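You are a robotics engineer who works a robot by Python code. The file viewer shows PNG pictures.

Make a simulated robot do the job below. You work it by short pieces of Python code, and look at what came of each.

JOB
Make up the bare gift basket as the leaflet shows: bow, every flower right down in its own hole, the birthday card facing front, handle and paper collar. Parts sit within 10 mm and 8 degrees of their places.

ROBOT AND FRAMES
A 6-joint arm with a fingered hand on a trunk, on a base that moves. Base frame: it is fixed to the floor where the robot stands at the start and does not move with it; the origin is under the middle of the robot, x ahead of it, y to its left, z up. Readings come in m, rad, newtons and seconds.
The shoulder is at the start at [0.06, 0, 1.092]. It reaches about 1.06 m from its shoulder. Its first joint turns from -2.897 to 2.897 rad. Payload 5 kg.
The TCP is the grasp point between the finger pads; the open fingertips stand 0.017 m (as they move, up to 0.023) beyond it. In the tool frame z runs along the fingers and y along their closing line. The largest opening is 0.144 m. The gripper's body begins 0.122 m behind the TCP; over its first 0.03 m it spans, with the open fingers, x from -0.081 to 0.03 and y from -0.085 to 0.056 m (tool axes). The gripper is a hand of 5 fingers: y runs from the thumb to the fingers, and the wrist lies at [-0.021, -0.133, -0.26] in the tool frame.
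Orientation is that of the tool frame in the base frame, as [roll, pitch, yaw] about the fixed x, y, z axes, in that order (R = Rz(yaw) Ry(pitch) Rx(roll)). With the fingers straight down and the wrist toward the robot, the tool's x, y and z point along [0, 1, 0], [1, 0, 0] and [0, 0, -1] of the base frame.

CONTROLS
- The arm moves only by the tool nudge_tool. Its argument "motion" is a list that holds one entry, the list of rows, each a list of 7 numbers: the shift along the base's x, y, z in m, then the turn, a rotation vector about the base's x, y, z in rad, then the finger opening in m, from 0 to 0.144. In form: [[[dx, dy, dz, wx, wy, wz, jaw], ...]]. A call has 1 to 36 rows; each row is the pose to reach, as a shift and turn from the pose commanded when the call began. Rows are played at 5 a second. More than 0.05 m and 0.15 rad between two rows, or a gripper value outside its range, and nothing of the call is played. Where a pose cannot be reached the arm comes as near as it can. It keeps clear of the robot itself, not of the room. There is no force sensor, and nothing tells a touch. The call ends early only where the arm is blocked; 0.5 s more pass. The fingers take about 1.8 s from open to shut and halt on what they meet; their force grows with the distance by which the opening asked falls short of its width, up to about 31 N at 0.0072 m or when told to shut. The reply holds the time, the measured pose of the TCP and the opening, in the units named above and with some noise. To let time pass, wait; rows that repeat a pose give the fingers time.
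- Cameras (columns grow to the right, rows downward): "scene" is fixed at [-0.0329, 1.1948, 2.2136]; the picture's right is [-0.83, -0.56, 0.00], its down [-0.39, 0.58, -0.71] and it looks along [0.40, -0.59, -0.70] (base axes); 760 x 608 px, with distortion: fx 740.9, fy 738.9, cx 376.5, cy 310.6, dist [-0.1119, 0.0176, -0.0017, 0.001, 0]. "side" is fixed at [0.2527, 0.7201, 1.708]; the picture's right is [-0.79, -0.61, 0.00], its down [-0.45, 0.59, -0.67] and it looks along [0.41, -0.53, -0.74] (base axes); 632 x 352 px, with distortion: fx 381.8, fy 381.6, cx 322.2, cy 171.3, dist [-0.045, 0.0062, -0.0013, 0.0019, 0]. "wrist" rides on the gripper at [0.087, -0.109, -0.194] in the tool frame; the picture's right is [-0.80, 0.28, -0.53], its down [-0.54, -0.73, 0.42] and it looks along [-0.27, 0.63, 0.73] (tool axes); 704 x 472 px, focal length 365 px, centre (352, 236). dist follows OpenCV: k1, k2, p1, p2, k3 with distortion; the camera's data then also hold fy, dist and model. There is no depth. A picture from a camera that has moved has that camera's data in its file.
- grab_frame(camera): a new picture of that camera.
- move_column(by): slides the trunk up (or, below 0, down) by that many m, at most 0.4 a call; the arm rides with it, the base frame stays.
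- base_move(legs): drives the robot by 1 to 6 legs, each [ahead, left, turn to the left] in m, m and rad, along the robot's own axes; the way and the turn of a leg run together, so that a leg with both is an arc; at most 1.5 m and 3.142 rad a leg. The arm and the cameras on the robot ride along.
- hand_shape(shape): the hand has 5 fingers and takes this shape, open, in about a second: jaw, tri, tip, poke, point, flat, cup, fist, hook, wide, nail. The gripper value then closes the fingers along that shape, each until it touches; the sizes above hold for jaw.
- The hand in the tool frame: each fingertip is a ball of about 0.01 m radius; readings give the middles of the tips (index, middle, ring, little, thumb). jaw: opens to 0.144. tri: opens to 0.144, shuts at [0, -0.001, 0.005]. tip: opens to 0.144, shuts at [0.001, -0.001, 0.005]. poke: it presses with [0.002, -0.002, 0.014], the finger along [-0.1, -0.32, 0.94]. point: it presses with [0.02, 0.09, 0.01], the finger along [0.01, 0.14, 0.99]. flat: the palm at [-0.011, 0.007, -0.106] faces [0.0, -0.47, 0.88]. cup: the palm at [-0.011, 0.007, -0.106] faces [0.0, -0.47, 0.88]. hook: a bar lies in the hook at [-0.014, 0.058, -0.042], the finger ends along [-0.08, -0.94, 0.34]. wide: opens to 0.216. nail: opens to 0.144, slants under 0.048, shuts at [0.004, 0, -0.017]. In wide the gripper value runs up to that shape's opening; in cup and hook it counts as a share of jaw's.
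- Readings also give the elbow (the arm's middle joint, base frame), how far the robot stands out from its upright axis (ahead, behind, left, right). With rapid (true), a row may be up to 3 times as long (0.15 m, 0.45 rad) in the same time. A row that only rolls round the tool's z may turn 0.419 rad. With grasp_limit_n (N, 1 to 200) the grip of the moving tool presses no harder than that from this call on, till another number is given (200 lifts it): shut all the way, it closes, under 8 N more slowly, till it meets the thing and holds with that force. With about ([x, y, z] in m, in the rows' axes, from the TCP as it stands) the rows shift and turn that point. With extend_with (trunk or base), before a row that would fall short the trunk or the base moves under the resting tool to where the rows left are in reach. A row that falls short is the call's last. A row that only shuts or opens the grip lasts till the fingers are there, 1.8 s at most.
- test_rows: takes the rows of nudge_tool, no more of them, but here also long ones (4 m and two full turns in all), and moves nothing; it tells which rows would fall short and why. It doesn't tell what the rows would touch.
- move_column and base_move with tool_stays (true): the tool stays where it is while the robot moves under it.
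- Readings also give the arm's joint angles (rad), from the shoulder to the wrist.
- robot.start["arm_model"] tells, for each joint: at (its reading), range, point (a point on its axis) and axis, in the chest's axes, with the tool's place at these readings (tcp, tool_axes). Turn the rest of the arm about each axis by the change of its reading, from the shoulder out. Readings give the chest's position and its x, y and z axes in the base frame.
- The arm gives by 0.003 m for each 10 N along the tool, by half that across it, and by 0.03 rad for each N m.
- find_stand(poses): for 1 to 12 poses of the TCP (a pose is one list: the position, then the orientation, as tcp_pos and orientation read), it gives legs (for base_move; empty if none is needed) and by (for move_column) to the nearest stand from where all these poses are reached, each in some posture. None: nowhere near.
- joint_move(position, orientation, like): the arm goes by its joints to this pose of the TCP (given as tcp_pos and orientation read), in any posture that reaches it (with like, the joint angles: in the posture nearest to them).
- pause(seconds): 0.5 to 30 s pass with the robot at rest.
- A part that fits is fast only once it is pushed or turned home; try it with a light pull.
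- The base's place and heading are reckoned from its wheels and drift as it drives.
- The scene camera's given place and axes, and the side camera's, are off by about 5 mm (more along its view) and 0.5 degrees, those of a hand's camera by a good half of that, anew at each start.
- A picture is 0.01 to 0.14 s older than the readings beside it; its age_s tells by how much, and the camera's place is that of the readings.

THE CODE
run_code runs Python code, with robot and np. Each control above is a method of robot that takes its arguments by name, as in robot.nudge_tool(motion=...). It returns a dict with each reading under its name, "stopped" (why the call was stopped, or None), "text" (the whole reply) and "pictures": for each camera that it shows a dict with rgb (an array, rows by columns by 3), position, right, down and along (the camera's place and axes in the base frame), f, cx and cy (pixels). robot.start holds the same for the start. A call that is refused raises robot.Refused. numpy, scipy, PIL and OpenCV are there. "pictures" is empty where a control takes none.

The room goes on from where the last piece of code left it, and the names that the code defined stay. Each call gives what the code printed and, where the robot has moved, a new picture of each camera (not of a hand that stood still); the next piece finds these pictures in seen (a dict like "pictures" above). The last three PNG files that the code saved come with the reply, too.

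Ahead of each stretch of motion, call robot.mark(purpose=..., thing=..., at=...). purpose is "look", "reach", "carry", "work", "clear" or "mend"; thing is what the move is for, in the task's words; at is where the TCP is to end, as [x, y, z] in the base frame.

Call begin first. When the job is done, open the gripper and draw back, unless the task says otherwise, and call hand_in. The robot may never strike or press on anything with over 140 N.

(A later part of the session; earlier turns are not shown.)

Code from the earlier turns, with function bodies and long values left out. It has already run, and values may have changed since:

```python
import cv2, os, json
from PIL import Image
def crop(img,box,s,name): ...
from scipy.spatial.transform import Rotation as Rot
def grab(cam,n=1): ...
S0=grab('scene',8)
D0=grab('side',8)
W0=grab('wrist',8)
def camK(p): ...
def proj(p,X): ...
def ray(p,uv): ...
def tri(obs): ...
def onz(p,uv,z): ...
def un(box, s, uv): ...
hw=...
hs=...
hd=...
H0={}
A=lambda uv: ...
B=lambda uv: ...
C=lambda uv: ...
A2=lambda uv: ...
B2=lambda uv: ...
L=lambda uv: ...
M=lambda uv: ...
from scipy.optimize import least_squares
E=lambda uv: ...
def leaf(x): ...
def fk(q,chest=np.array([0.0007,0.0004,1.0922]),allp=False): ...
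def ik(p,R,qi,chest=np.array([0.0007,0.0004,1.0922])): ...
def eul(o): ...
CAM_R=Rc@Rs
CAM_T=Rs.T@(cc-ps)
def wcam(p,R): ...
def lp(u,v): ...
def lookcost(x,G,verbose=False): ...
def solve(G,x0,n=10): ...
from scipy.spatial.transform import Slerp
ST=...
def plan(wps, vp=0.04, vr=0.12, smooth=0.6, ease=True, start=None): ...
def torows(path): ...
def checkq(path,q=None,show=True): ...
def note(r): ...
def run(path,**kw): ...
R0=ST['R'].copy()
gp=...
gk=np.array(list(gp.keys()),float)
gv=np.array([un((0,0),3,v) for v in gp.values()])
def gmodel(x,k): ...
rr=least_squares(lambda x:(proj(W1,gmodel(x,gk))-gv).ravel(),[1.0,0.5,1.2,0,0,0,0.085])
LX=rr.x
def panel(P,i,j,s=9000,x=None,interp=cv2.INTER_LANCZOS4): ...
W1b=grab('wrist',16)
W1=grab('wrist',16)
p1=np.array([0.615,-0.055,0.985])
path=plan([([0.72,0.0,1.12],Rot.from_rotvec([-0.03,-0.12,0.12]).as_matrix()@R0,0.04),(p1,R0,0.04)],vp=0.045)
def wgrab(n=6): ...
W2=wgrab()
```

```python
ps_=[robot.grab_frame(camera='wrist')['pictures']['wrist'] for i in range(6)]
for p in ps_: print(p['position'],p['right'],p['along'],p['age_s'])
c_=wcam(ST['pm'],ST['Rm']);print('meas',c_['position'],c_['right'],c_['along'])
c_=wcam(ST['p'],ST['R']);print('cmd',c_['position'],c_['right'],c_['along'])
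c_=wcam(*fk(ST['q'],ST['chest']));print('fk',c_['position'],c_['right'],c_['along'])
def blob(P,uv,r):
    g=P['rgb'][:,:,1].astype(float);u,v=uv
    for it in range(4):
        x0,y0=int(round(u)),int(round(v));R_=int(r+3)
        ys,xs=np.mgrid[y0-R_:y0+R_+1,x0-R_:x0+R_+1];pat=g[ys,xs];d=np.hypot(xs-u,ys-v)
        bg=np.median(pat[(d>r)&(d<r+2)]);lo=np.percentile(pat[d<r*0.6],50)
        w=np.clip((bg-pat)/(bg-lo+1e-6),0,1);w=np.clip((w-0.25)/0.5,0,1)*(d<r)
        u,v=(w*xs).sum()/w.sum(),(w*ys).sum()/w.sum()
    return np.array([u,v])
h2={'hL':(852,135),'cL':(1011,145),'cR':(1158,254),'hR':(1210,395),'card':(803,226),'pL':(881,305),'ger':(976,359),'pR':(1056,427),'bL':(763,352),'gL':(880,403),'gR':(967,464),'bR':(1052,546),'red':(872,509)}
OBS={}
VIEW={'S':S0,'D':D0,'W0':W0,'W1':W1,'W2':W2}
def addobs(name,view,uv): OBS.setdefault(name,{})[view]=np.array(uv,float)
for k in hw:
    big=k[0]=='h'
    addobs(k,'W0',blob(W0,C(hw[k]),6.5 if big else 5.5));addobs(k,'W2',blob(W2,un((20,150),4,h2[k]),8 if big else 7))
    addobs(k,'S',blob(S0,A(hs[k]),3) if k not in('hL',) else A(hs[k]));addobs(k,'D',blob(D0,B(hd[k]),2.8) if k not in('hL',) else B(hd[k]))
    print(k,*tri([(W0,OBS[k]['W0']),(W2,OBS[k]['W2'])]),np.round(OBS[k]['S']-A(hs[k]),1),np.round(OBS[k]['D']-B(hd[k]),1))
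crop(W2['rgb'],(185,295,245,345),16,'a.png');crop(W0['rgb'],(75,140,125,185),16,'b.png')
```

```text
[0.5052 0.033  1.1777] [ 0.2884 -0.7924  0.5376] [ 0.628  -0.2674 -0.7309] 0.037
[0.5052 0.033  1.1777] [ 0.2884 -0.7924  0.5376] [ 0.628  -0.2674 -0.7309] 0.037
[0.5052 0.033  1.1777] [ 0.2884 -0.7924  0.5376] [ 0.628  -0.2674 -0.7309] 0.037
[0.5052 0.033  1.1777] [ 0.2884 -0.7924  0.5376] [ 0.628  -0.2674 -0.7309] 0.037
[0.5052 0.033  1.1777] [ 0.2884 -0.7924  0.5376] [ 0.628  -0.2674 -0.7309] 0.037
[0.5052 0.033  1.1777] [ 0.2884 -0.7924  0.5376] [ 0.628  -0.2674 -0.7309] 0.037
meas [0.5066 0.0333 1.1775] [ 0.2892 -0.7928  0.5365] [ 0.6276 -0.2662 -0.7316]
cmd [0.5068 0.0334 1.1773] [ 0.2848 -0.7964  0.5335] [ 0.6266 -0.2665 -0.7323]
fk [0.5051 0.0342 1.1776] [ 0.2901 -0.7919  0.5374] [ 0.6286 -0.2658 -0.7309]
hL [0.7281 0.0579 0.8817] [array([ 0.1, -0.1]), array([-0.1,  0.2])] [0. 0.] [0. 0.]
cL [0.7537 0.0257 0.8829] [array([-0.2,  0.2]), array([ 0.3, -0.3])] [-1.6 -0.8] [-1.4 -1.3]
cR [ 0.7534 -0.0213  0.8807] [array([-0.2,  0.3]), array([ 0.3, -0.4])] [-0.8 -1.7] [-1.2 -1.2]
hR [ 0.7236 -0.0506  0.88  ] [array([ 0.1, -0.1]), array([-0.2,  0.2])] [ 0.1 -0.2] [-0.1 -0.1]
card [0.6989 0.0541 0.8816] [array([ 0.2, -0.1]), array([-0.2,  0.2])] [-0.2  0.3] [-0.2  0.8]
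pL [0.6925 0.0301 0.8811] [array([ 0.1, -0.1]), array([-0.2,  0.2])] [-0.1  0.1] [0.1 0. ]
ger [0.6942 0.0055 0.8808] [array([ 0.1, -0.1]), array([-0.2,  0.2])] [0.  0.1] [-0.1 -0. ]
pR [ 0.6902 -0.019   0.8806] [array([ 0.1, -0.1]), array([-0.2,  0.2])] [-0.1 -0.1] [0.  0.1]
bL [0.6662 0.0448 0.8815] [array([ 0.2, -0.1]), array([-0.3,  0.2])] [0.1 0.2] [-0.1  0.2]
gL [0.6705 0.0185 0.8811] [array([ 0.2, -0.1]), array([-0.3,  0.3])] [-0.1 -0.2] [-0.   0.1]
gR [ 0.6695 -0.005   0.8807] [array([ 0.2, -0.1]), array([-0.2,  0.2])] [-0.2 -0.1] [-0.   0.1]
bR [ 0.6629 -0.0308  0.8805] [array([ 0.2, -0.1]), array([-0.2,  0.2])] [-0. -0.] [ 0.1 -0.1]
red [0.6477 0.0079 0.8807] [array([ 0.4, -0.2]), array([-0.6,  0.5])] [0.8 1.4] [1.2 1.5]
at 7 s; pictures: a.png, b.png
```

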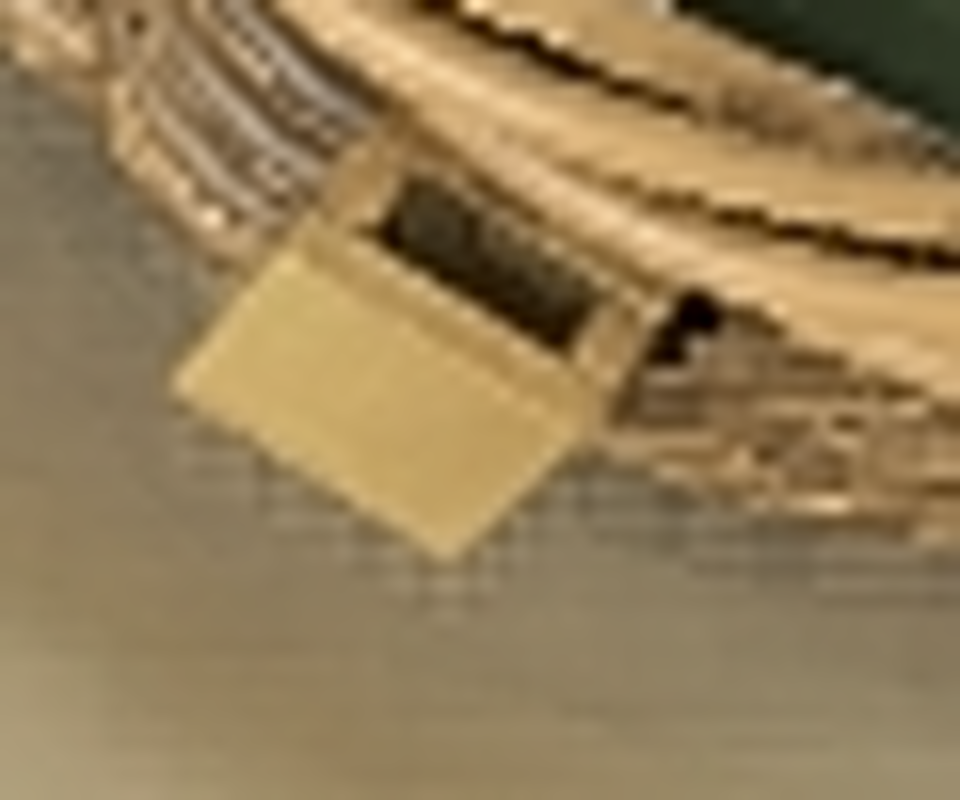

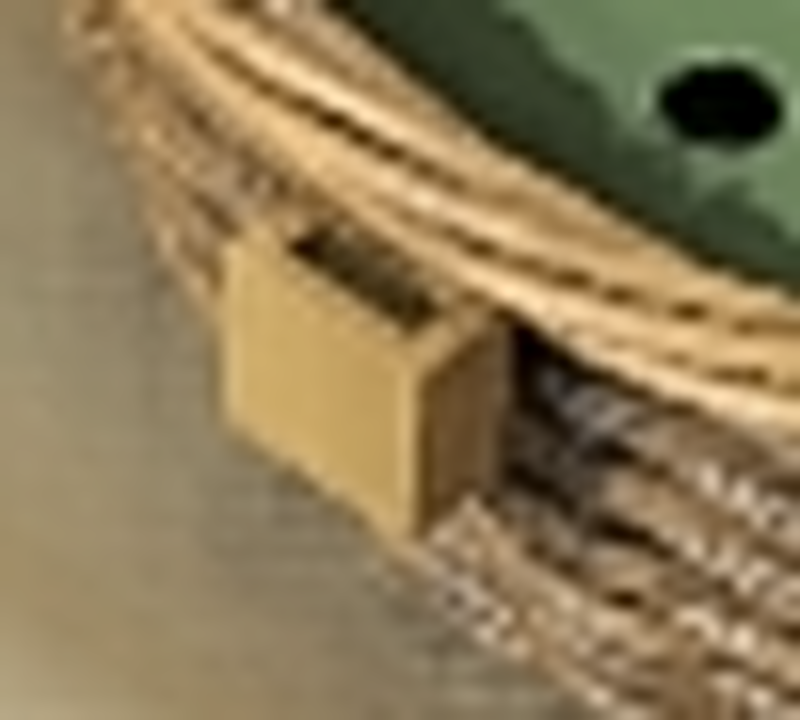

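```python
crop(S0['rgb'],(485,250,525,300),20,'a.png');crop(D0['rgb'],(415,110,455,155),20,'b.png');crop(W0['rgb'],(200,275,280,345),14,'c.png')
U2=lambda uv:un((185,295),16,uv);U0=lambda uv:un((75,140),16,uv)
for k,a,b in [('pkBL',(168,385),(222,415)),('pkBR',(445,568),(412,552)),('pkTL',(290,238),(222,252)),('pkTR',(590,432),(414,378)),('pkC',(490,265),(365,277))]:
    addobs(k,'W2',U2(a));addobs(k,'W0',U0(b));print(k,*tri([(W0,OBS[k]['W0']),(W2,OBS[k]['W2'])]))
for u in [(375,232),(410,170),(608,292),(565,358)]: print(onz(W2,U2(u),0.889))
```

```text
pkBL [0.6039 0.0185 0.8696] [array([ 0.4, -0.2]), array([-0.6,  0.4])]
pkBR [0.6031 0.0019 0.8676] [array([ 0.3, -0.2]), array([-0.5,  0.3])]
pkTL [0.6048 0.0187 0.8919] [array([ 0.8, -0.4]), array([-1.2,  0.9])]
pkTR [0.6032 0.0021 0.8932] [array([ 0.7, -0.3]), array([-1.1,  0.8])]
pkC [0.6081 0.0101 0.8937] [array([ 0.4, -0.2]), array([-0.6,  0.5])]
[0.609  0.0149 0.889 ]
[0.6125 0.0151 0.889 ]
[0.612 0.004 0.889]
[0.6081 0.0041 0.889 ]
at 7 s; pictures: a.png, b.png, c.png
```

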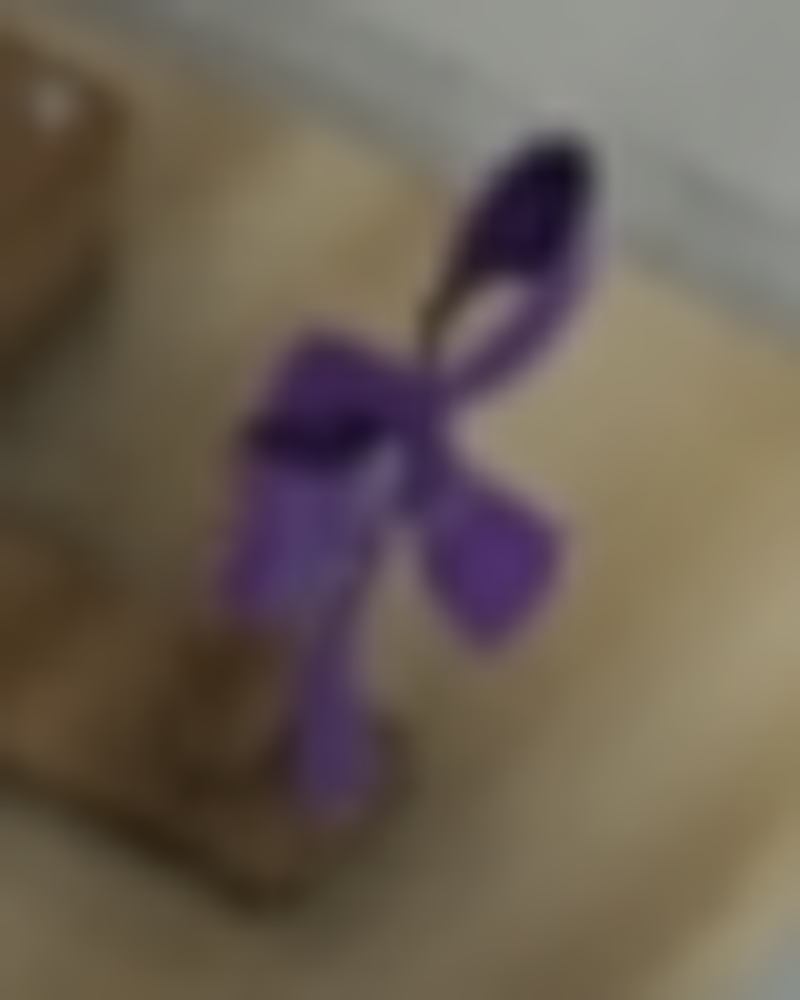

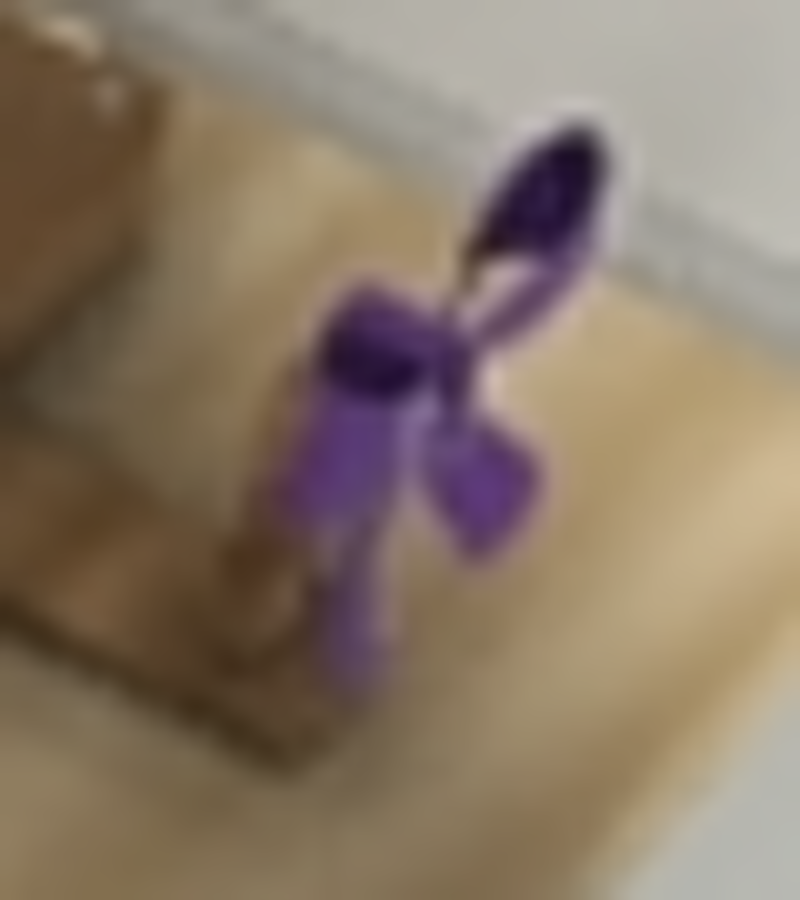

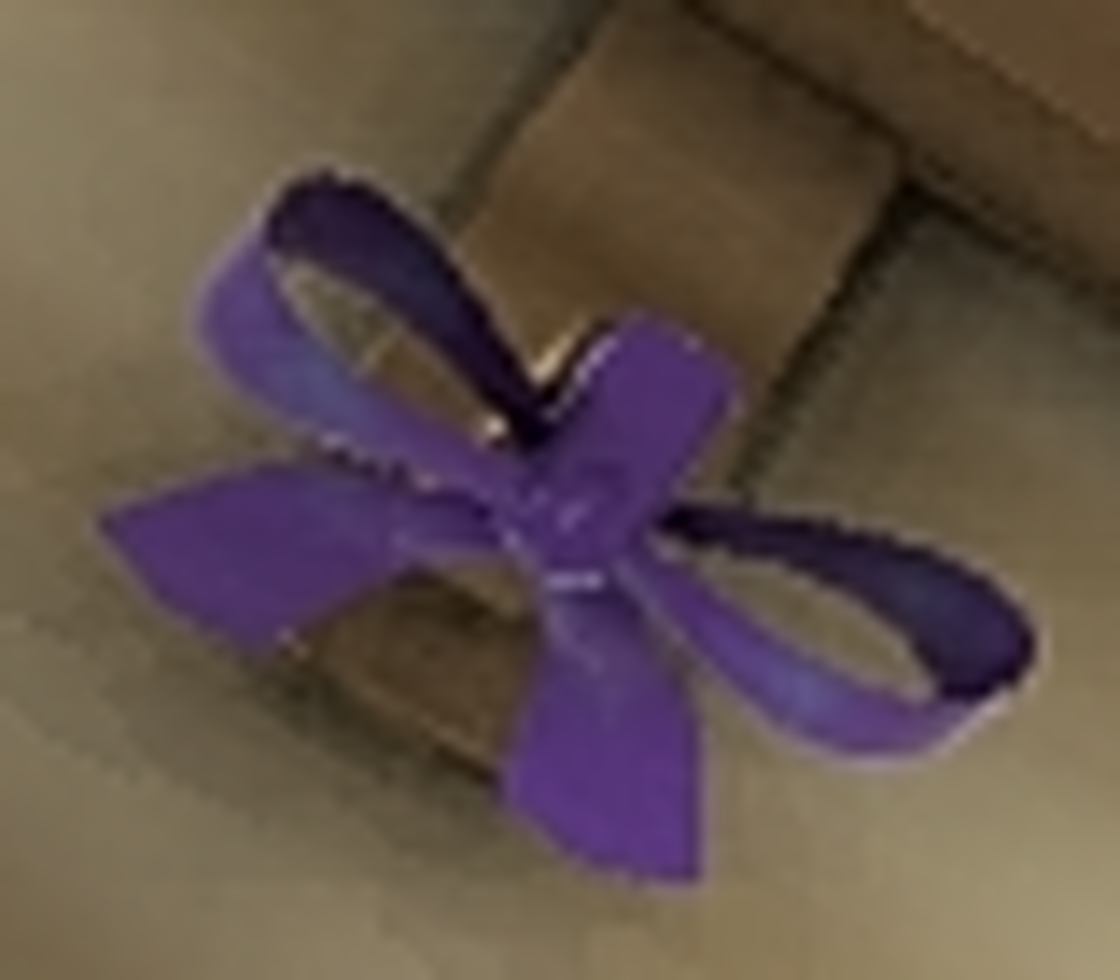

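```python
YAW=-0.056
Bv=np.array([np.cos(YAW),np.sin(YAW),0]);Av=np.array([-np.sin(YAW),np.cos(YAW),0]);Zv=np.array([0,0,1.])
def frame(z,y):
    z=np.array(z,float);z/=np.linalg.norm(z);y=np.array(y,float);y=y-z*(y@z);y/=np.linalg.norm(y);return np.c_[np.cross(y,z),y,z]
for t in (0,15,25,35,45):
    Rb=frame(np.sin(np.radians(t))*Bv-np.cos(np.radians(t))*Zv,-Av)
    print(t)
    path=plan([([0.53,-0.12,1.0],Slerp([0,1],Rot.from_matrix([R0,Rb]))(0.55).as_matrix(),0.125),([0.505,-0.245,0.95],Rb,0.125)])
    Q=checkq(path)
    for p in ([0.524,-0.246,0.885],[0.587,0.01,0.89]): print(np.round(ik(np.array(p),Rb,Q[-1])[0],2))
robot.mark(purpose='reach',thing='bow',at=[0.524,-0.246,0.885])
r=robot.hand_shape(shape='tri');note(r);ST['o']=0.144;print(r['text'])
```

```text
0
n 15 maxerr 0.0000 maxstep 0.33 min|q5| 0.38 end [ 0.25  0.17  0.    2.07 -1.12  1.1   1.59]
[ 0.24  0.33  0.    2.05 -1.16  1.    1.76]
[-0.27  0.48  0.    1.81 -1.06  1.4   1.86]
15
n 16 maxerr 0.0000 maxstep 0.31 min|q5| 0.33 end [ 0.29  0.03  0.    2.28 -1.22  0.8   1.98]
[ 0.28  0.22  0.    2.26 -1.38  0.72  2.25]
[-0.32  0.36  0.    2.03 -1.18  1.17  2.29]
25
n 16 maxerr 0.0000 maxstep 0.34 min|q5| 0.27 end [ 0.32 -0.03  0.    2.41 -1.44  0.63  2.37]
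[ 0.3   0.18  0.    2.39 -1.73  0.61  2.73]
[-0.35  0.32  0.    2.16 -1.34  1.07  2.63]
35
n 16 maxerr 0.0000 maxstep 0.47 min|q5| 0.17 end [ 0.35 -0.06  0.    2.53 -1.87  0.54  2.92]
[ 0.31  0.15  0.    2.44 -1.93  0.59  3.  ]
[-0.39  0.31  0.    2.27 -1.56  1.03  2.98]
45
n 17 maxerr 0.0371 maxstep 1.21 min|q5| 0.06 end [ 0.34 -0.11  0.    2.55 -1.89  0.53  3.  ]
[ 0.31  0.1   0.    2.45 -1.88  0.58  3.  ]
[-0.42  0.3   0.    2.25 -1.59  1.09  3.  ]
clock: 8.3
tcp_pos: [0.6151, -0.0555, 0.9858]
orientation: [-3.141, 0.004, 1.576]
opening: 0.1347
shape: tri
fingertips: [[0.0117, 0.081, 0.0048], [-0.013, 0.0801, 0.0069], [-0.0361, -0.0106, -0.0747], [-0.0518, -0.0121, -0.0807], [0.0, -0.0808, 0.0028]]
joint angles: [0.18, 0.072, 0.0, 2.089, 0.209, 0.414, -0.55]
elbow: [0.1241, -0.0131, 1.444]
trunk travel left (down, up): [-0.501, 0.089]
robot x, y, heading: [0.0036, 0.0019, 0.003]
stands out: [0.722, 0.319, 0.319, 0.319]
chest position: [0.0007, 0.0008, 1.0919]
chest axes: [[1.0, 0.0, -0.0008], [0.0, 1.0, -0.0002], [0.0008, 0.0002, 1.0]]
at 8 s; pictures: scene, wrist, side
```

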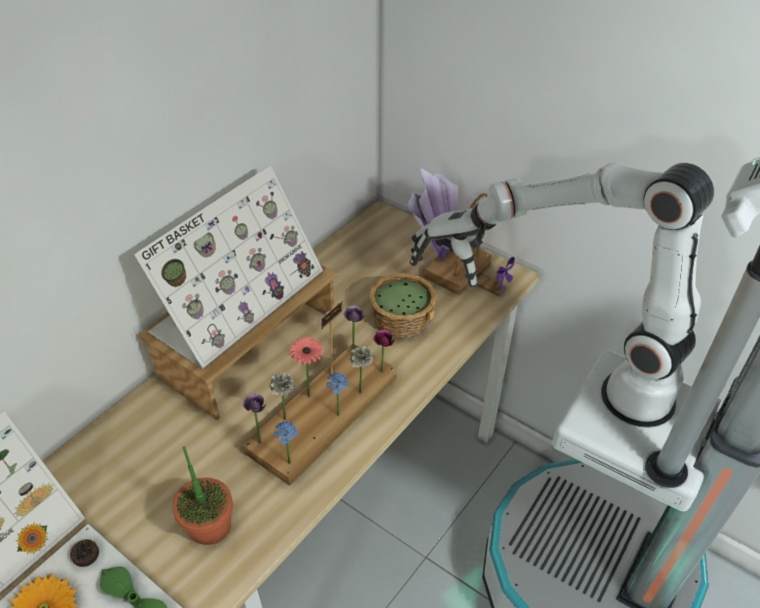

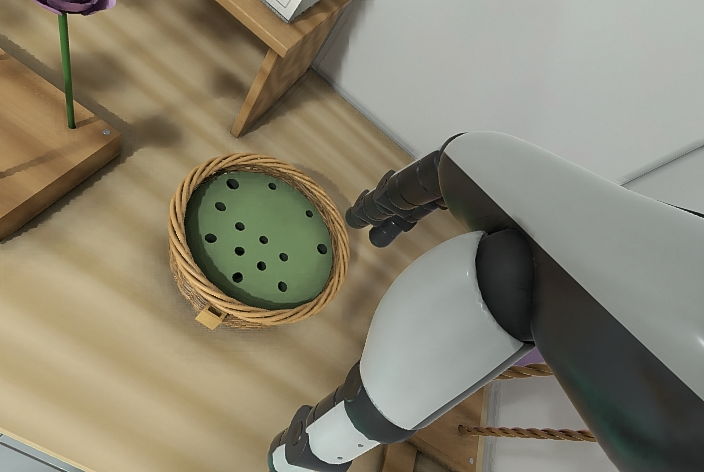

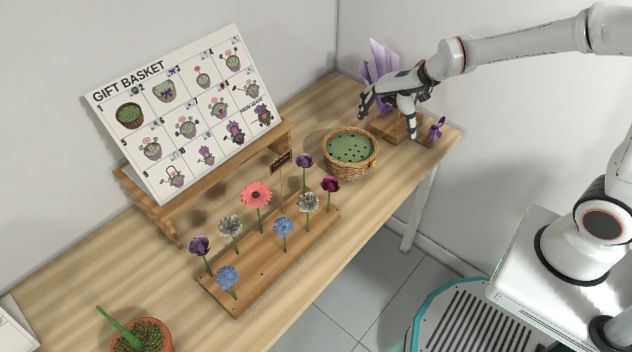

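```python
def tilt(t,y): return frame(np.sin(np.radians(t))*Bv-np.cos(np.radians(t))*Zv,y)
Rb=tilt(12,-Av)
def sl(Ra,Rb_,t): return Slerp([0,1],Rot.from_matrix([Ra,Rb_]))(t).as_matrix()
path=plan([([0.52,-0.11,0.995],sl(R0,Rb,0.5),0.13),([0.512,-0.235,0.955],sl(R0,Rb,0.97),0.12),([0.516,-0.243,0.935],Rb,0.12)],vr=0.13)
checkq(path);print(robot.test_rows(motion=[torows(path)])['text'])
r=run(path)
W3=wgrab();VIEW['W3']=W3
crop(W3['rgb'],(200,200,440,440),5,'a.png');print(r['fingertips'])
```

```text
n 15 maxerr 0.0000 maxstep 0.33 min|q5| 0.34 end [ 0.27  0.11  0.    2.22 -1.21  0.85  1.94]
every row is in reach
fingertips at the last pose, as now bent (base frame): [[0.525, -0.326, 0.933], [0.5, -0.325, 0.926], [0.467, -0.229, 1.0], [0.448, -0.228, 1.007], [0.521, -0.161, 0.932]]
t 12.0 stop None tcp [ 0.5147 -0.2427  0.9348] err mm [-1.3  0.3 -0.2] rot deg [ 0.02 -0.09 -0.05] open 0.1196 q [ 0.27  0.11  0.    2.22 -1.2   0.84  1.95]
[[0.0116, 0.07, 0.0058], [-0.0139, 0.0701, 0.0063], [-0.0351, -0.0097, -0.0794], [-0.0514, -0.0117, -0.0885], [-0.0003, -0.0719, 0.0043]]
at 12 s; pictures: scene, wrist, side, a.png
```

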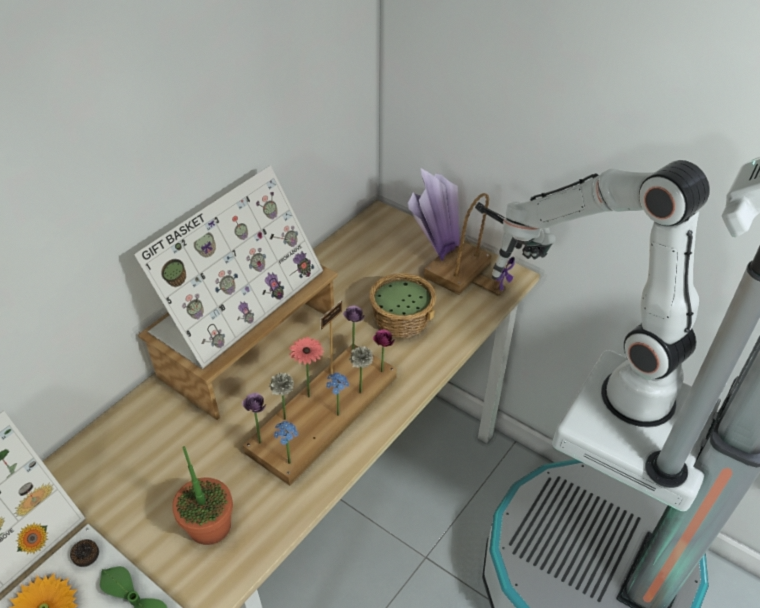

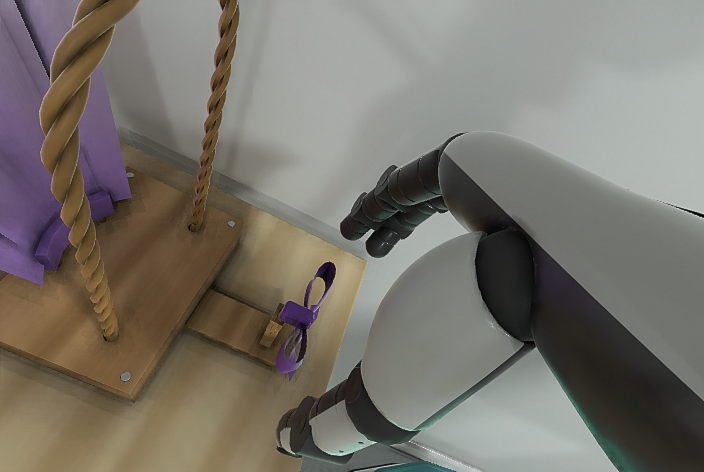

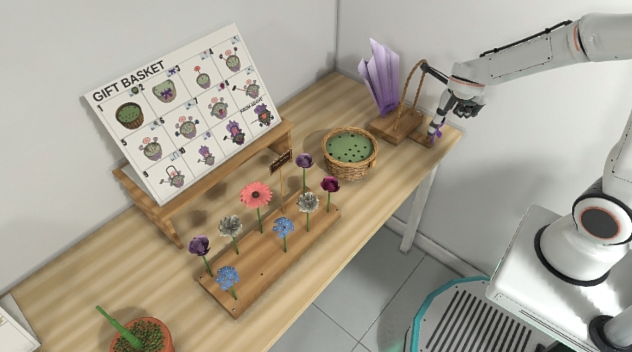

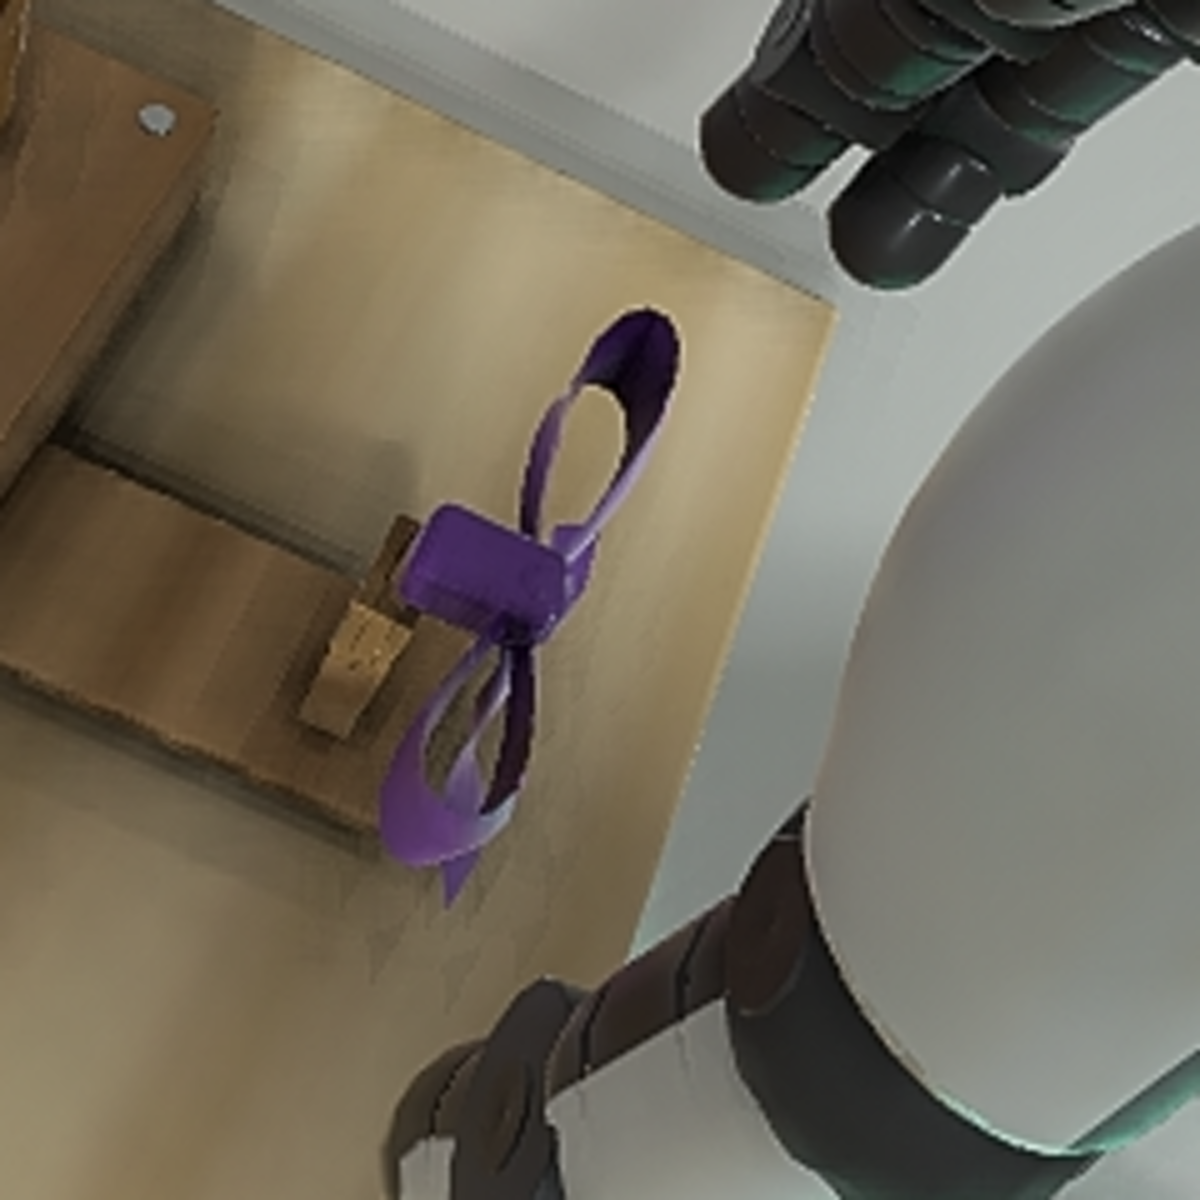

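```python
def gam(img,g=0.7): return (255*(img/255.)**g).astype(np.uint8)
crop(gam(W3['rgb']),(250,255,345,385),10,'a.png')
crop(W3['rgb'],(0,140,270,410),4,'b.png')
crop(W0['rgb'],(200,180,350,310),7,'c.png')
```

```text
at 12 s; pictures: a.png, b.png, c.png
```

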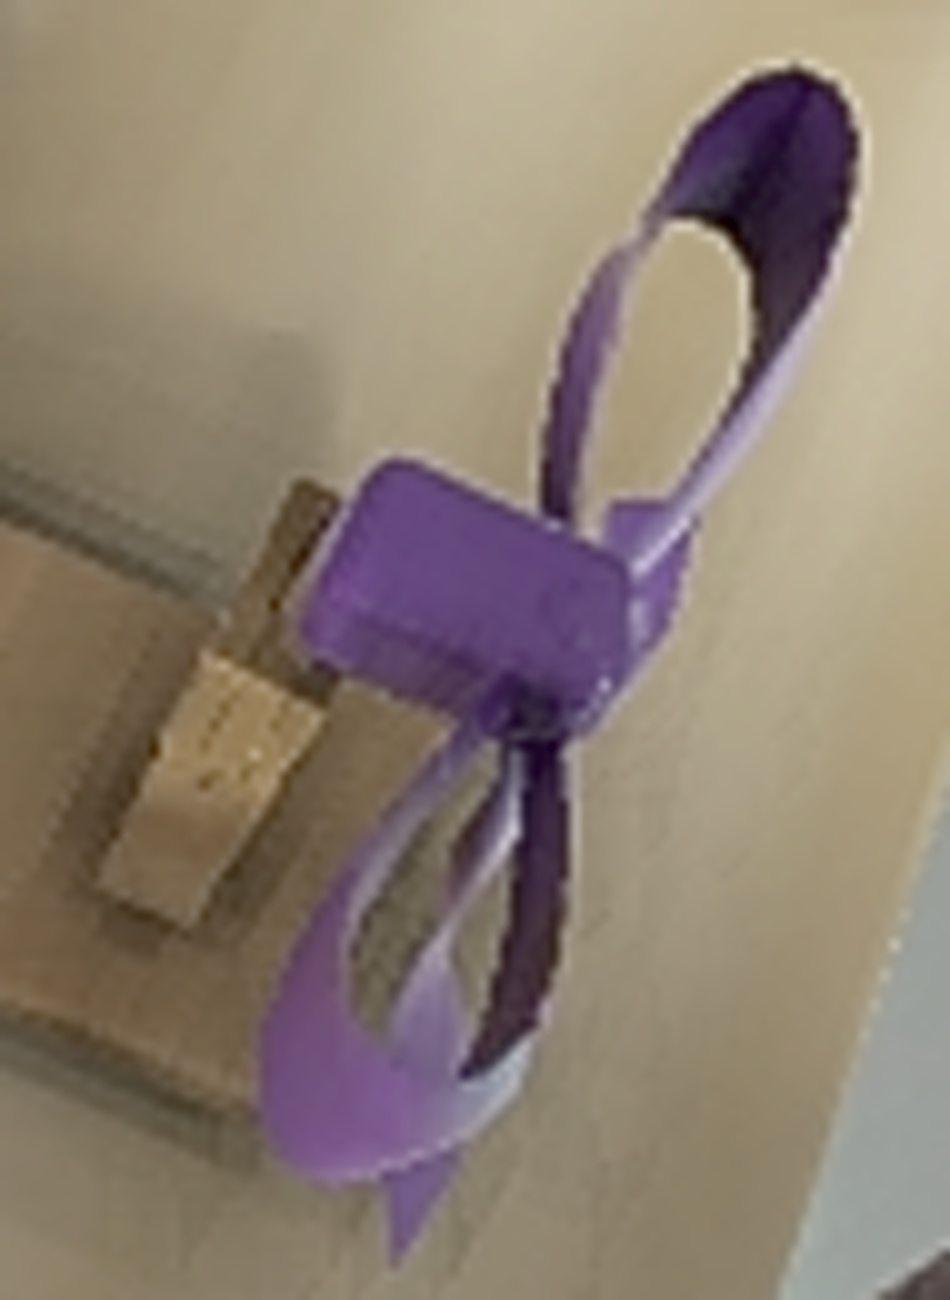

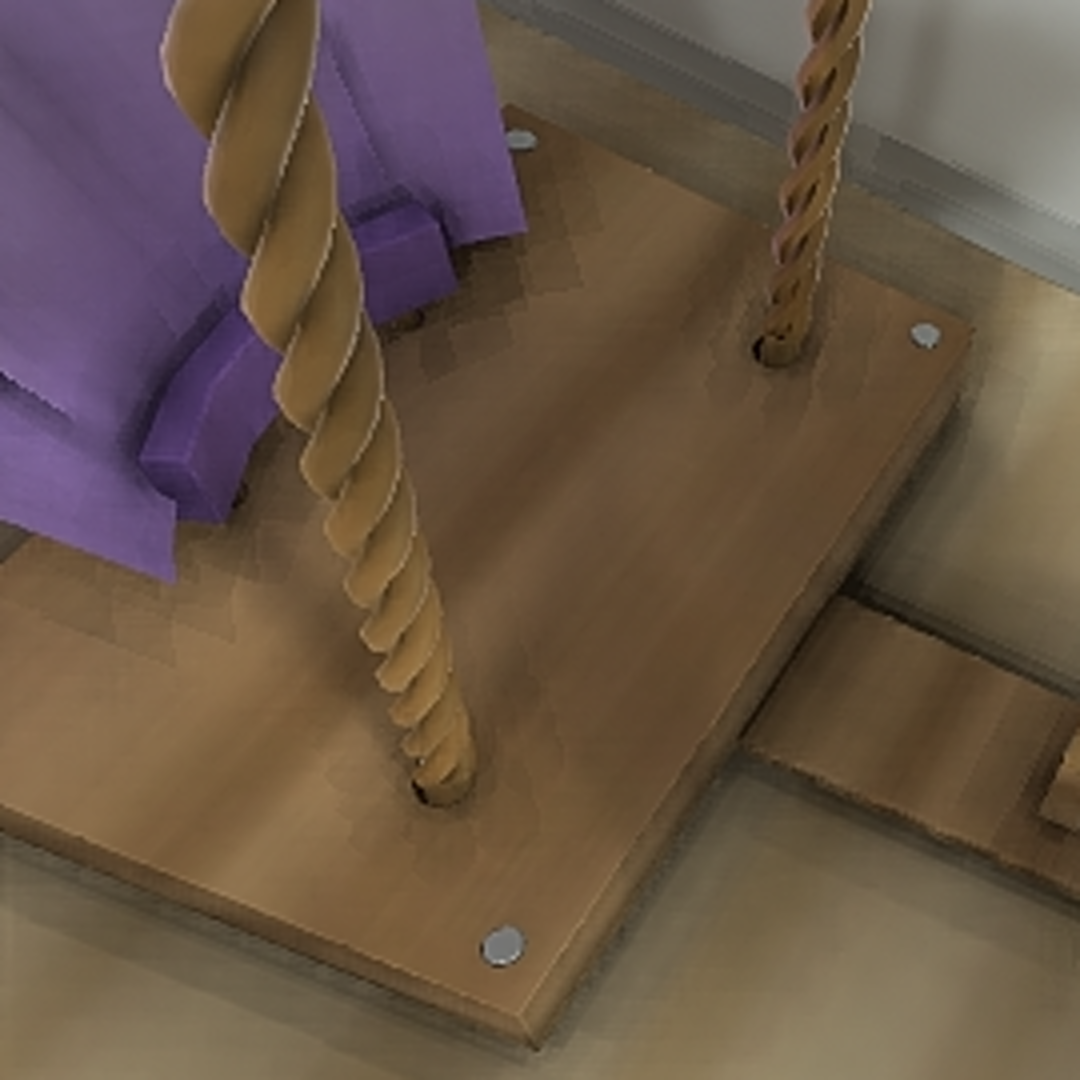

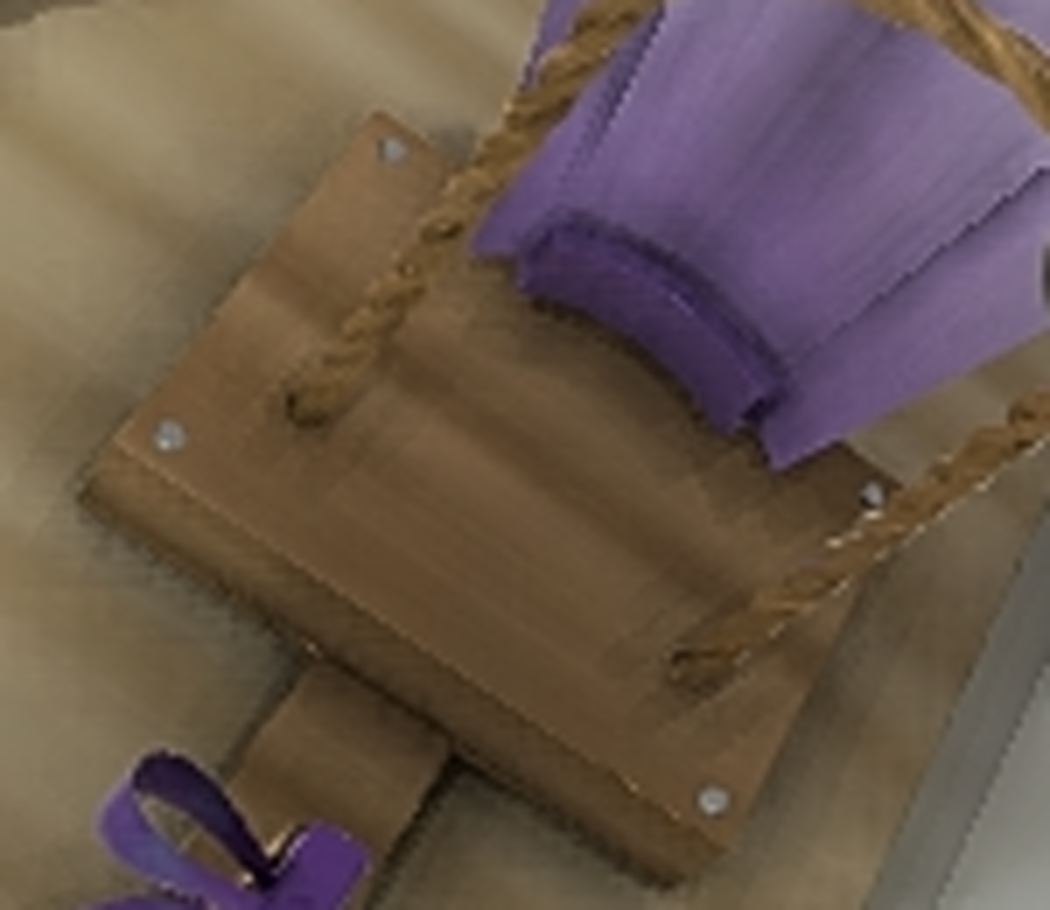

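```python
V3=lambda uv:un((0,140),4,uv);V0=lambda uv:un((200,180),7,uv);V3b=lambda uv:un((200,200),5,uv)
for k in ('cL','cR','red','hL'):
    OBS[k]['S']=np.array(A(hs[k]));OBS[k]['D']=np.array(B(hd[k]))
OBS['card']['D']=np.array(B(hd['card']));OBS['card']['S']=np.array(A(hs['card']))
def addm(n,**kw):
    for v,uv in kw.items(): addobs(n,v,uv)
addm('sFL',W0=V0((169,436)),W3=V3((502,945)),S=A((546,637)),D=B((585,671)))
addm('sFR',W0=V0((713,800)),W3=V3((925,335)),S=A((688,500)),D=B((723,538)))
addm('sBR',W0=V0((873,494)),W3=V3((519,140)))
addm('stFL',W0=V0((112,437)),W3=V3((523,1012)))
addm('colL',W0=V0((468,252)),W3=V3((175,582)))
addm('colR',W0=V0((778,472)),W3=V3((527,232)))
addm('tabc',W0=(281.3,399),W3=V3b((838,312)))
addm('rsBR',W0=E((207,306)),W2=(107,131.5))
addm('shelf',W0=E((805,42)),W2=(288,48),S=L((1060,598)),D=M((1097,548)))
addm('lfBR',W1=un((0,0),3,(577,1311)),W2=(289.5,22.5),S=L((992,578)),D=M((1035,530)))
addm('ctip',S=A((358,68)),D=B((422,77)),W0=C((1026,150)))
NOM_T=np.array([0.087,-0.109,-0.194])
def corr(P,x):
    # x: rotvec (camera axes) + shift (camera axes)
    K,d,R,c=camK(P);R2=Rot.from_rotvec(x[:3]).as_matrix()@R;q=dict(P);q['position']=c+R.T@x[3:6];q['right'],q['down'],q['along']=R2;return q
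CAL={'S':np.zeros(6),'D':np.zeros(6),'W':np.zeros(6)};PV={};PT={}
HOLES=list(hw.keys())
PLANES=[HOLES,['sFL','sFR','sBR']]
WEAK={'pkBL','pkBR','pkTL','pkTR','pkC','tabc','shelf','lfBR','ctip','colL','colR','stFL'}
def fastproj(K,d,R,c,X):
    Xc=(X-c)@R.T;x=Xc[:,0]/Xc[:,2];y=Xc[:,1]/Xc[:,2];r2=x*x+y*y;f=1+d[0]*r2+d[1]*r2*r2
    return np.c_[(x*f+2*d[2]*x*y+d[3]*(r2+2*x*x))*K[0,0]+K[0,2],(y*f+d[2]*(r2+2*y*y)+2*d[3]*x*y)*K[1,1]+K[1,2]]
def BA(verbose=True,sv=(0.0012,0.0005)):
    names=[n for n in OBS if len(OBS[n])>=2];wv=[v for v in VIEW if v[0]=='W' and any(v in OBS[n] for n in names)]
    views=['S','D']+wv;ck={v:camK(VIEW[v]) for v in views}
    ix={v:[i for i,n in enumerate(names) if v in OBS[n]] for v in views};uv={v:np.array([OBS[names[i]][v] for i in ix[v]]) for v in views}
    sg={v:np.array([0.7 if names[i] in WEAK else 0.25 for i in ix[v]])[:,None] for v in views}
    X0=np.array([PT[n] if n in PT else tri([(VIEW[v],u) for v,u in OBS[n].items()])[0] for n in names])
    n0=18+6*len(wv)
    def f(x,ret=False):
        X=x[n0:].reshape(-1,3);res=[];out={}
        for v in views:
            K,d,R,c=ck[v]
            e=x[0:6] if v=='S' else x[6:12] if v=='D' else x[12:18]+x[18+6*wv.index(v):24+6*wv.index(v)]
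            rr=fastproj(K,d,Rot.from_rotvec(e[:3]).as_matrix()@R,c+R.T@e[3:],X[ix[v]])-uv[v];out[v]=rr;res.append((rr/sg[v]).ravel())
        if ret:return out
        s=np.array([.007]*3+[.005,.005,.008]);res+=[x[0:6]/s,x[6:12]/s,x[12:18]/(s*0.55),x[18:n0]/np.tile([sv[0]]*3+[sv[1]]*3,len(wv))]
        for pl in PLANES:
            z=X[[names.index(n) for n in pl if n in names],2];res.append((z-z.mean())/0.0002)
        return np.concatenate(res)
    x0=np.r_[CAL['S'],CAL['D'],CAL['W'],np.concatenate([PV.get(v,np.zeros(6)) for v in wv]),X0.ravel()]
    r=least_squares(f,x0,loss='soft_l1',f_scale=2.0,x_scale=0.001)
    x=r.x;CAL['S'],CAL['D'],CAL['W']=x[:6],x[6:12],x[12:18]
    for i,v in enumerate(wv):PV[v]=x[18+6*i:24+6*i]
    for n,X in zip(names,x[n0:].reshape(-1,3)):PT[n]=X
    cov=np.linalg.pinv(r.jac.T@r.jac);sd=np.sqrt(np.diag(cov))
    if verbose:
        for k in CAL:print(k,np.round(CAL[k]*1000,1))
        print('sd W',np.round(sd[12:18]*1000,1),'sd pt0',np.round(sd[n0:n0+3]*1000,1))
        for v,rr in f(x,True).items():
            i=np.argmax(np.abs(rr).max(1));print(v,len(rr),'rms %.2f'%np.sqrt((rr**2).mean()),names[ix[v][i]],np.round(rr[i],1),np.round(PV.get(v,np.zeros(0))*1000,1))
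def cv(v):
    if isinstance(v,str):
        if v in('S','D'):return corr(VIEW[v],CAL[v])
        return corr(VIEW[v],CAL['W']+PV.get(v,0))
    return corr(v,CAL['W'] if 'dist' not in v else CAL['S'] if v['f']>700 else CAL['D'])
BA()
for n in PT:print(n,PT[n])
```

```text
S [  1.    5.5   5.5  -2.2  -1.2 -10.7]
D [ 1.3 -0.7  1.9  0.   0.  -0. ]
W [ 3.2 -3.4 -0.4  2.5  0.9  0.5]
sd W [2.6 2.3 1.8 1.6 1.5 2.6] sd pt0 [1.2 0.9 3.5]
S 18 rms 0.25 shelf [-0.1 -1.1] []
D 18 rms 0.17 shelf [-0.5 -0.3] []
W0 28 rms 0.26 shelf [-0.  -1.3] [ 0.2 -0.4 -0.5  0.1 -0.   0.2]
W1 1 rms 0.20 lfBR [-0.   0.3] [ 0.4  0.1  0.1 -0.   0.1 -0.1]
W2 21 rms 0.23 shelf [-0.4  1.2] [-0.4 -0.   0.3 -0.1 -0.2 -0.1]
W3 7 rms 0.10 colR [-0.1 -0.3] [0.1 0.  0.  0.  0.1 0. ]
hL [0.7325 0.0541 0.8772]
cL [0.7591 0.0216 0.8772]
cR [ 0.7567 -0.0263  0.8772]
hR [ 0.7268 -0.0558  0.8772]
card [0.703  0.0504 0.8771]
pL [0.6961 0.026  0.8771]
ger [0.6975 0.0011 0.8771]
pR [ 0.6933 -0.0236  0.8771]
bL [0.6696 0.0411 0.8771]
gL [0.6738 0.0143 0.8771]
gR [ 0.6724 -0.0094  0.8771]
bR [ 0.6655 -0.0355  0.8772]
red [0.6505 0.0037 0.8771]
pkBL [0.6059 0.0144 0.8665]
pkBR [ 0.605  -0.0024  0.8647]
pkTL [0.607  0.0146 0.8893]
pkTR [ 0.6053 -0.0021  0.8907]
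pkC [0.6102 0.0059 0.8907]
sFL [ 0.6299 -0.1836  0.8352]
sFR [ 0.6214 -0.3346  0.8352]
sBR [ 0.723  -0.3405  0.8352]
stFL [ 0.6201 -0.1743  0.8399]
colL [ 0.7057 -0.2172  0.8516]
colR [ 0.7015 -0.3106  0.8489]
tabc [ 0.4706 -0.3841  0.7973]
rsBR [0.7317 0.1774 0.8356]
shelf [0.8486 0.0843 0.9571]
lfBR [0.8821 0.0998 0.9615]
ctip [ 0.8199 -0.2701  1.0926]
at 12 s; pictures: none, as the robot has not moved
```

```python
def overlay(P,box,s,name,pts=(),lines=(),circ=(),g=1.0,ret=False):
    x0,y0,x1,y1=box;im=P['rgb'] if g==1 else gam(P['rgb'],g)
    c=cv2.resize(im[y0:y1,x0:x1],None,fx=s,fy=s,interpolation=cv2.INTER_CUBIC)
    T=lambda X:(proj(P,X)-[x0,y0]+0.5)*s-0.5
    for X in pts:
        u=T(X)[0];cv2.drawMarker(c,(int(round(u[0])),int(round(u[1]))),(255,255,0),cv2.MARKER_CROSS,10,1)
    for l in lines: cv2.polylines(c,[np.round(T(l)*16).astype(np.int32)],False,(0,255,255),1,cv2.LINE_AA,4)
    for X,r_ in circ:
        v=X-P['position'];v=v/np.linalg.norm(v);a=np.cross(v,[0.3,0.5,0.8]);a/=np.linalg.norm(a);b=np.cross(v,a);t=np.linspace(0,2*np.pi,40)[:,None]
        cv2.polylines(c,[np.round(T(X+r_*(a*np.cos(t)+b*np.sin(t)))*16).astype(np.int32)],False,(255,60,60),1,cv2.LINE_AA,4)
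    if ret:return c
    Image.fromarray(c).save(name)
# tool-to-camera nominal from readings
Ts=[];Rs_=[]
for v in ('W1','W2','W3'):
    p,R=VIEW[v]['tcp'];_,_,Rc,cc=camK(VIEW[v]);Ts.append(R.T@(cc-p));Rs_.append(Rc@R)
Ts.append(CAM_T);Rs_.append(CAM_R);print(np.array(Ts));CAM_R=Rot.from_matrix(Rs_).mean().as_matrix();CAM_T=NOM_T.copy();print(CAM_R,[np.degrees(Rot.from_matrix(a@CAM_R.T).as_rotvec()) for a in Rs_])
def toolof(P):
    _,_,Rc,cc=camK(P);R=Rc.T@CAM_R;return cc-R@CAM_T,R
p,R=toolof(W3);print(p,ST['p'],np.degrees(Rot.from_matrix(R@ST['R'].T).as_rotvec()))
ft=np.array(ST['last']['fingertips'])
overlay(cv('W3'),(260,190,410,472),4,'a.png',circ=[(p+R@ft[i],0.009) for i in (0,1,4)],g=0.6)
Q3=lambda uv:un((250,255),10,uv);Q0=lambda uv:un((200,275),14,uv)
for n,a,b in [('blockBL',(325,590),(630,312)),('blockBR',(388,448),(745,378)),('loopR',(800,65),(1035,650)),('loopL',(470,1085),(290,190)),('tailL',(395,1272),(97,522))]:
    print(n,*tri([(cv('W3'),Q3(a)),(cv('W0'),Q0(b))]))
```

```text
[[ 0.0872 -0.1077 -0.191 ]
 [ 0.0881 -0.1096 -0.1925]
 [ 0.087  -0.1092 -0.1928]
 [ 0.0884 -0.1082 -0.1923]]
[[-0.796   0.2849 -0.534 ]
 [-0.5433 -0.7252  0.4229]
 [-0.2668  0.6268  0.7321]] [array([-0.0765, -0.023 ,  0.0313]), array([ 0.007 , -0.0609, -0.0261]), array([0.0643, 0.0609, 0.0226]), array([ 0.0053,  0.0231, -0.0278])]
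[ 0.515  -0.2422  0.9335] [ 0.516 -0.243  0.935] [ 0.1035 -0.1071 -0.0258]
blockBL [ 0.5468 -0.2481  0.8829] [array([0. , 0.4]), array([ 0.2, -0. ])]
blockBR [ 0.5465 -0.2609  0.8829] [array([-0. , -0.1]), array([-0.1,  0. ])]
loopR [ 0.5286 -0.2951  0.9021] [array([0., 0.]), array([ 0., -0.])]
loopL [ 0.5289 -0.2111  0.9088] [array([-0. , -1.7]), array([-0.9, -0. ])]
tailL [ 0.5191 -0.2171  0.8381] [array([ 0. , -0.6]), array([-0.3, -0. ])]
at 12 s; pictures: a.png
```

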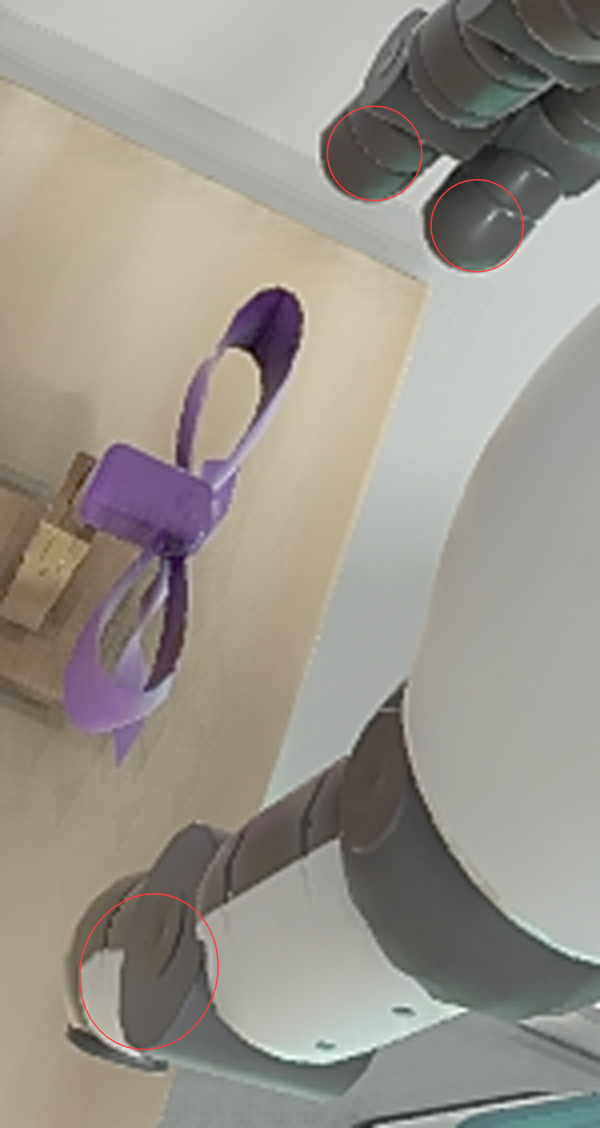

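```python
CAM_T=np.mean(Ts,0)
c3=cv('W3')
def onvert(P,uv,X,d=Zv):
    c,v=ray(P,uv);s=np.linalg.lstsq(np.c_[v,-np.array(d)],X-c,rcond=None)[0];return X+np.array(d)*s[1]
def onplane(P,uv,X,n):
    c,v=ray(P,uv);return c+v*((X-c)@n)/(v@n)
print('plate',tri([(c3,V3((845,595))),(cv('W0'),Q0((900,150)))]))
for z in (0.803,0.807):
    a=onz(c3,Q3((100,885)),z);b=onz(c3,Q3((188,927)),z);print(a,b)
    at=onvert(c3,Q3((160,748)),a);print('near top',at,[onz(c3,Q3(u),at[2]) for u in [(205,655),(325,710),(298,478),(268,800)]])
print('block top',[onz(c3,Q3(u),0.883) for u in [(325,590),(388,448),(632,555),(575,690)]])
print('block bottom',onvert(c3,Q3((297,645)),np.array([0.5468,-0.2481,0.883])))
cb=np.array([0.529,-0.2535,0.89])
print('loop R end',[onplane(c3,Q3(u),cb,Bv) for u in [(800,68),(690,215)]],'loop L end',[onplane(c3,Q3(u),cb,Bv) for u in [(440,1085),(335,1180)]])
print([onplane(cv('W0'),Q0(u),cb,Bv) for u in [(275,215),(198,320),(1035,660),(920,755),(570,480),(575,580)]])
```

```text
plate (array([ 0.6111, -0.2756,  0.8137]), [array([0. , 0.1]), array([ 0., -0.])])
[ 0.5511 -0.2486  0.803 ] [ 0.5423 -0.2479  0.803 ]
near top [ 0.5511 -0.2486  0.8399] [array([ 0.5517, -0.2576,  0.8399]), array([ 0.5405, -0.2569,  0.8399]), array([ 0.5501, -0.2757,  0.8399]), array([ 0.5422, -0.2479,  0.8399])]
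[ 0.5513 -0.2473  0.807 ] [ 0.5425 -0.2466  0.807 ]
near top [ 0.5513 -0.2473  0.8435] [array([ 0.5518, -0.2562,  0.8435]), array([ 0.5408, -0.2555,  0.8435]), array([ 0.5503, -0.274 ,  0.8435]), array([ 0.5425, -0.2466,  0.8435])]
block top [array([ 0.5469, -0.2483,  0.883 ]), array([ 0.5465, -0.2608,  0.883 ]), array([ 0.526 , -0.2601,  0.883 ]), array([ 0.5267, -0.2482,  0.883 ])]
block bottom [ 0.5468 -0.2481  0.8721]
loop R end [array([ 0.526 , -0.3063,  0.8848]), array([ 0.5257, -0.3129,  0.8444])] loop L end [array([ 0.5316, -0.2065,  0.9182]), array([ 0.5315, -0.209 ,  0.8833])]
[array([ 0.5313, -0.2128,  0.8977]), array([ 0.5312, -0.2137,  0.8667]), array([ 0.5267, -0.295 ,  0.9046]), array([ 0.5266, -0.2968,  0.8699]), array([ 0.5291, -0.2509,  0.8819]), array([ 0.5287, -0.259 ,  0.8611])]
at 12 s; pictures: none, as the robot has not moved
```

```python
pg=np.array([0.5292,-0.2535,0.8885])
path=plan([([0.526,-0.252,0.91],Rb,0.115,0.02),(pg,Rb,0.11,0.015)],smooth=0.5)
path+= [(pg,Rb,0.072)]
robot.mark(purpose='reach',thing='bow',at=list(pg))
r=run(path,grasp_limit_n=8)
W4=wgrab();VIEW['W4']=W4
print(r['fingertips']);crop(gam(W4['rgb']),(250,220,430,430),6,'a.png')
```

```text
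t 14.8 stop None tcp [ 0.5299 -0.2541  0.8878] err mm [ 0.7 -0.6 -0.7] rot deg [-0.09 -0.08  0.04] open 0.0733 q [ 0.28  0.24  0.    2.2  -1.3   0.77  2.1 ]
[[0.013, 0.0446, 0.0054], [-0.0131, 0.0482, 0.0064], [-0.0344, -0.0097, -0.0849], [-0.0515, -0.0098, -0.0941], [-0.0001, -0.0498, 0.0041]]
at 15 s; pictures: scene, wrist, side, a.png
```

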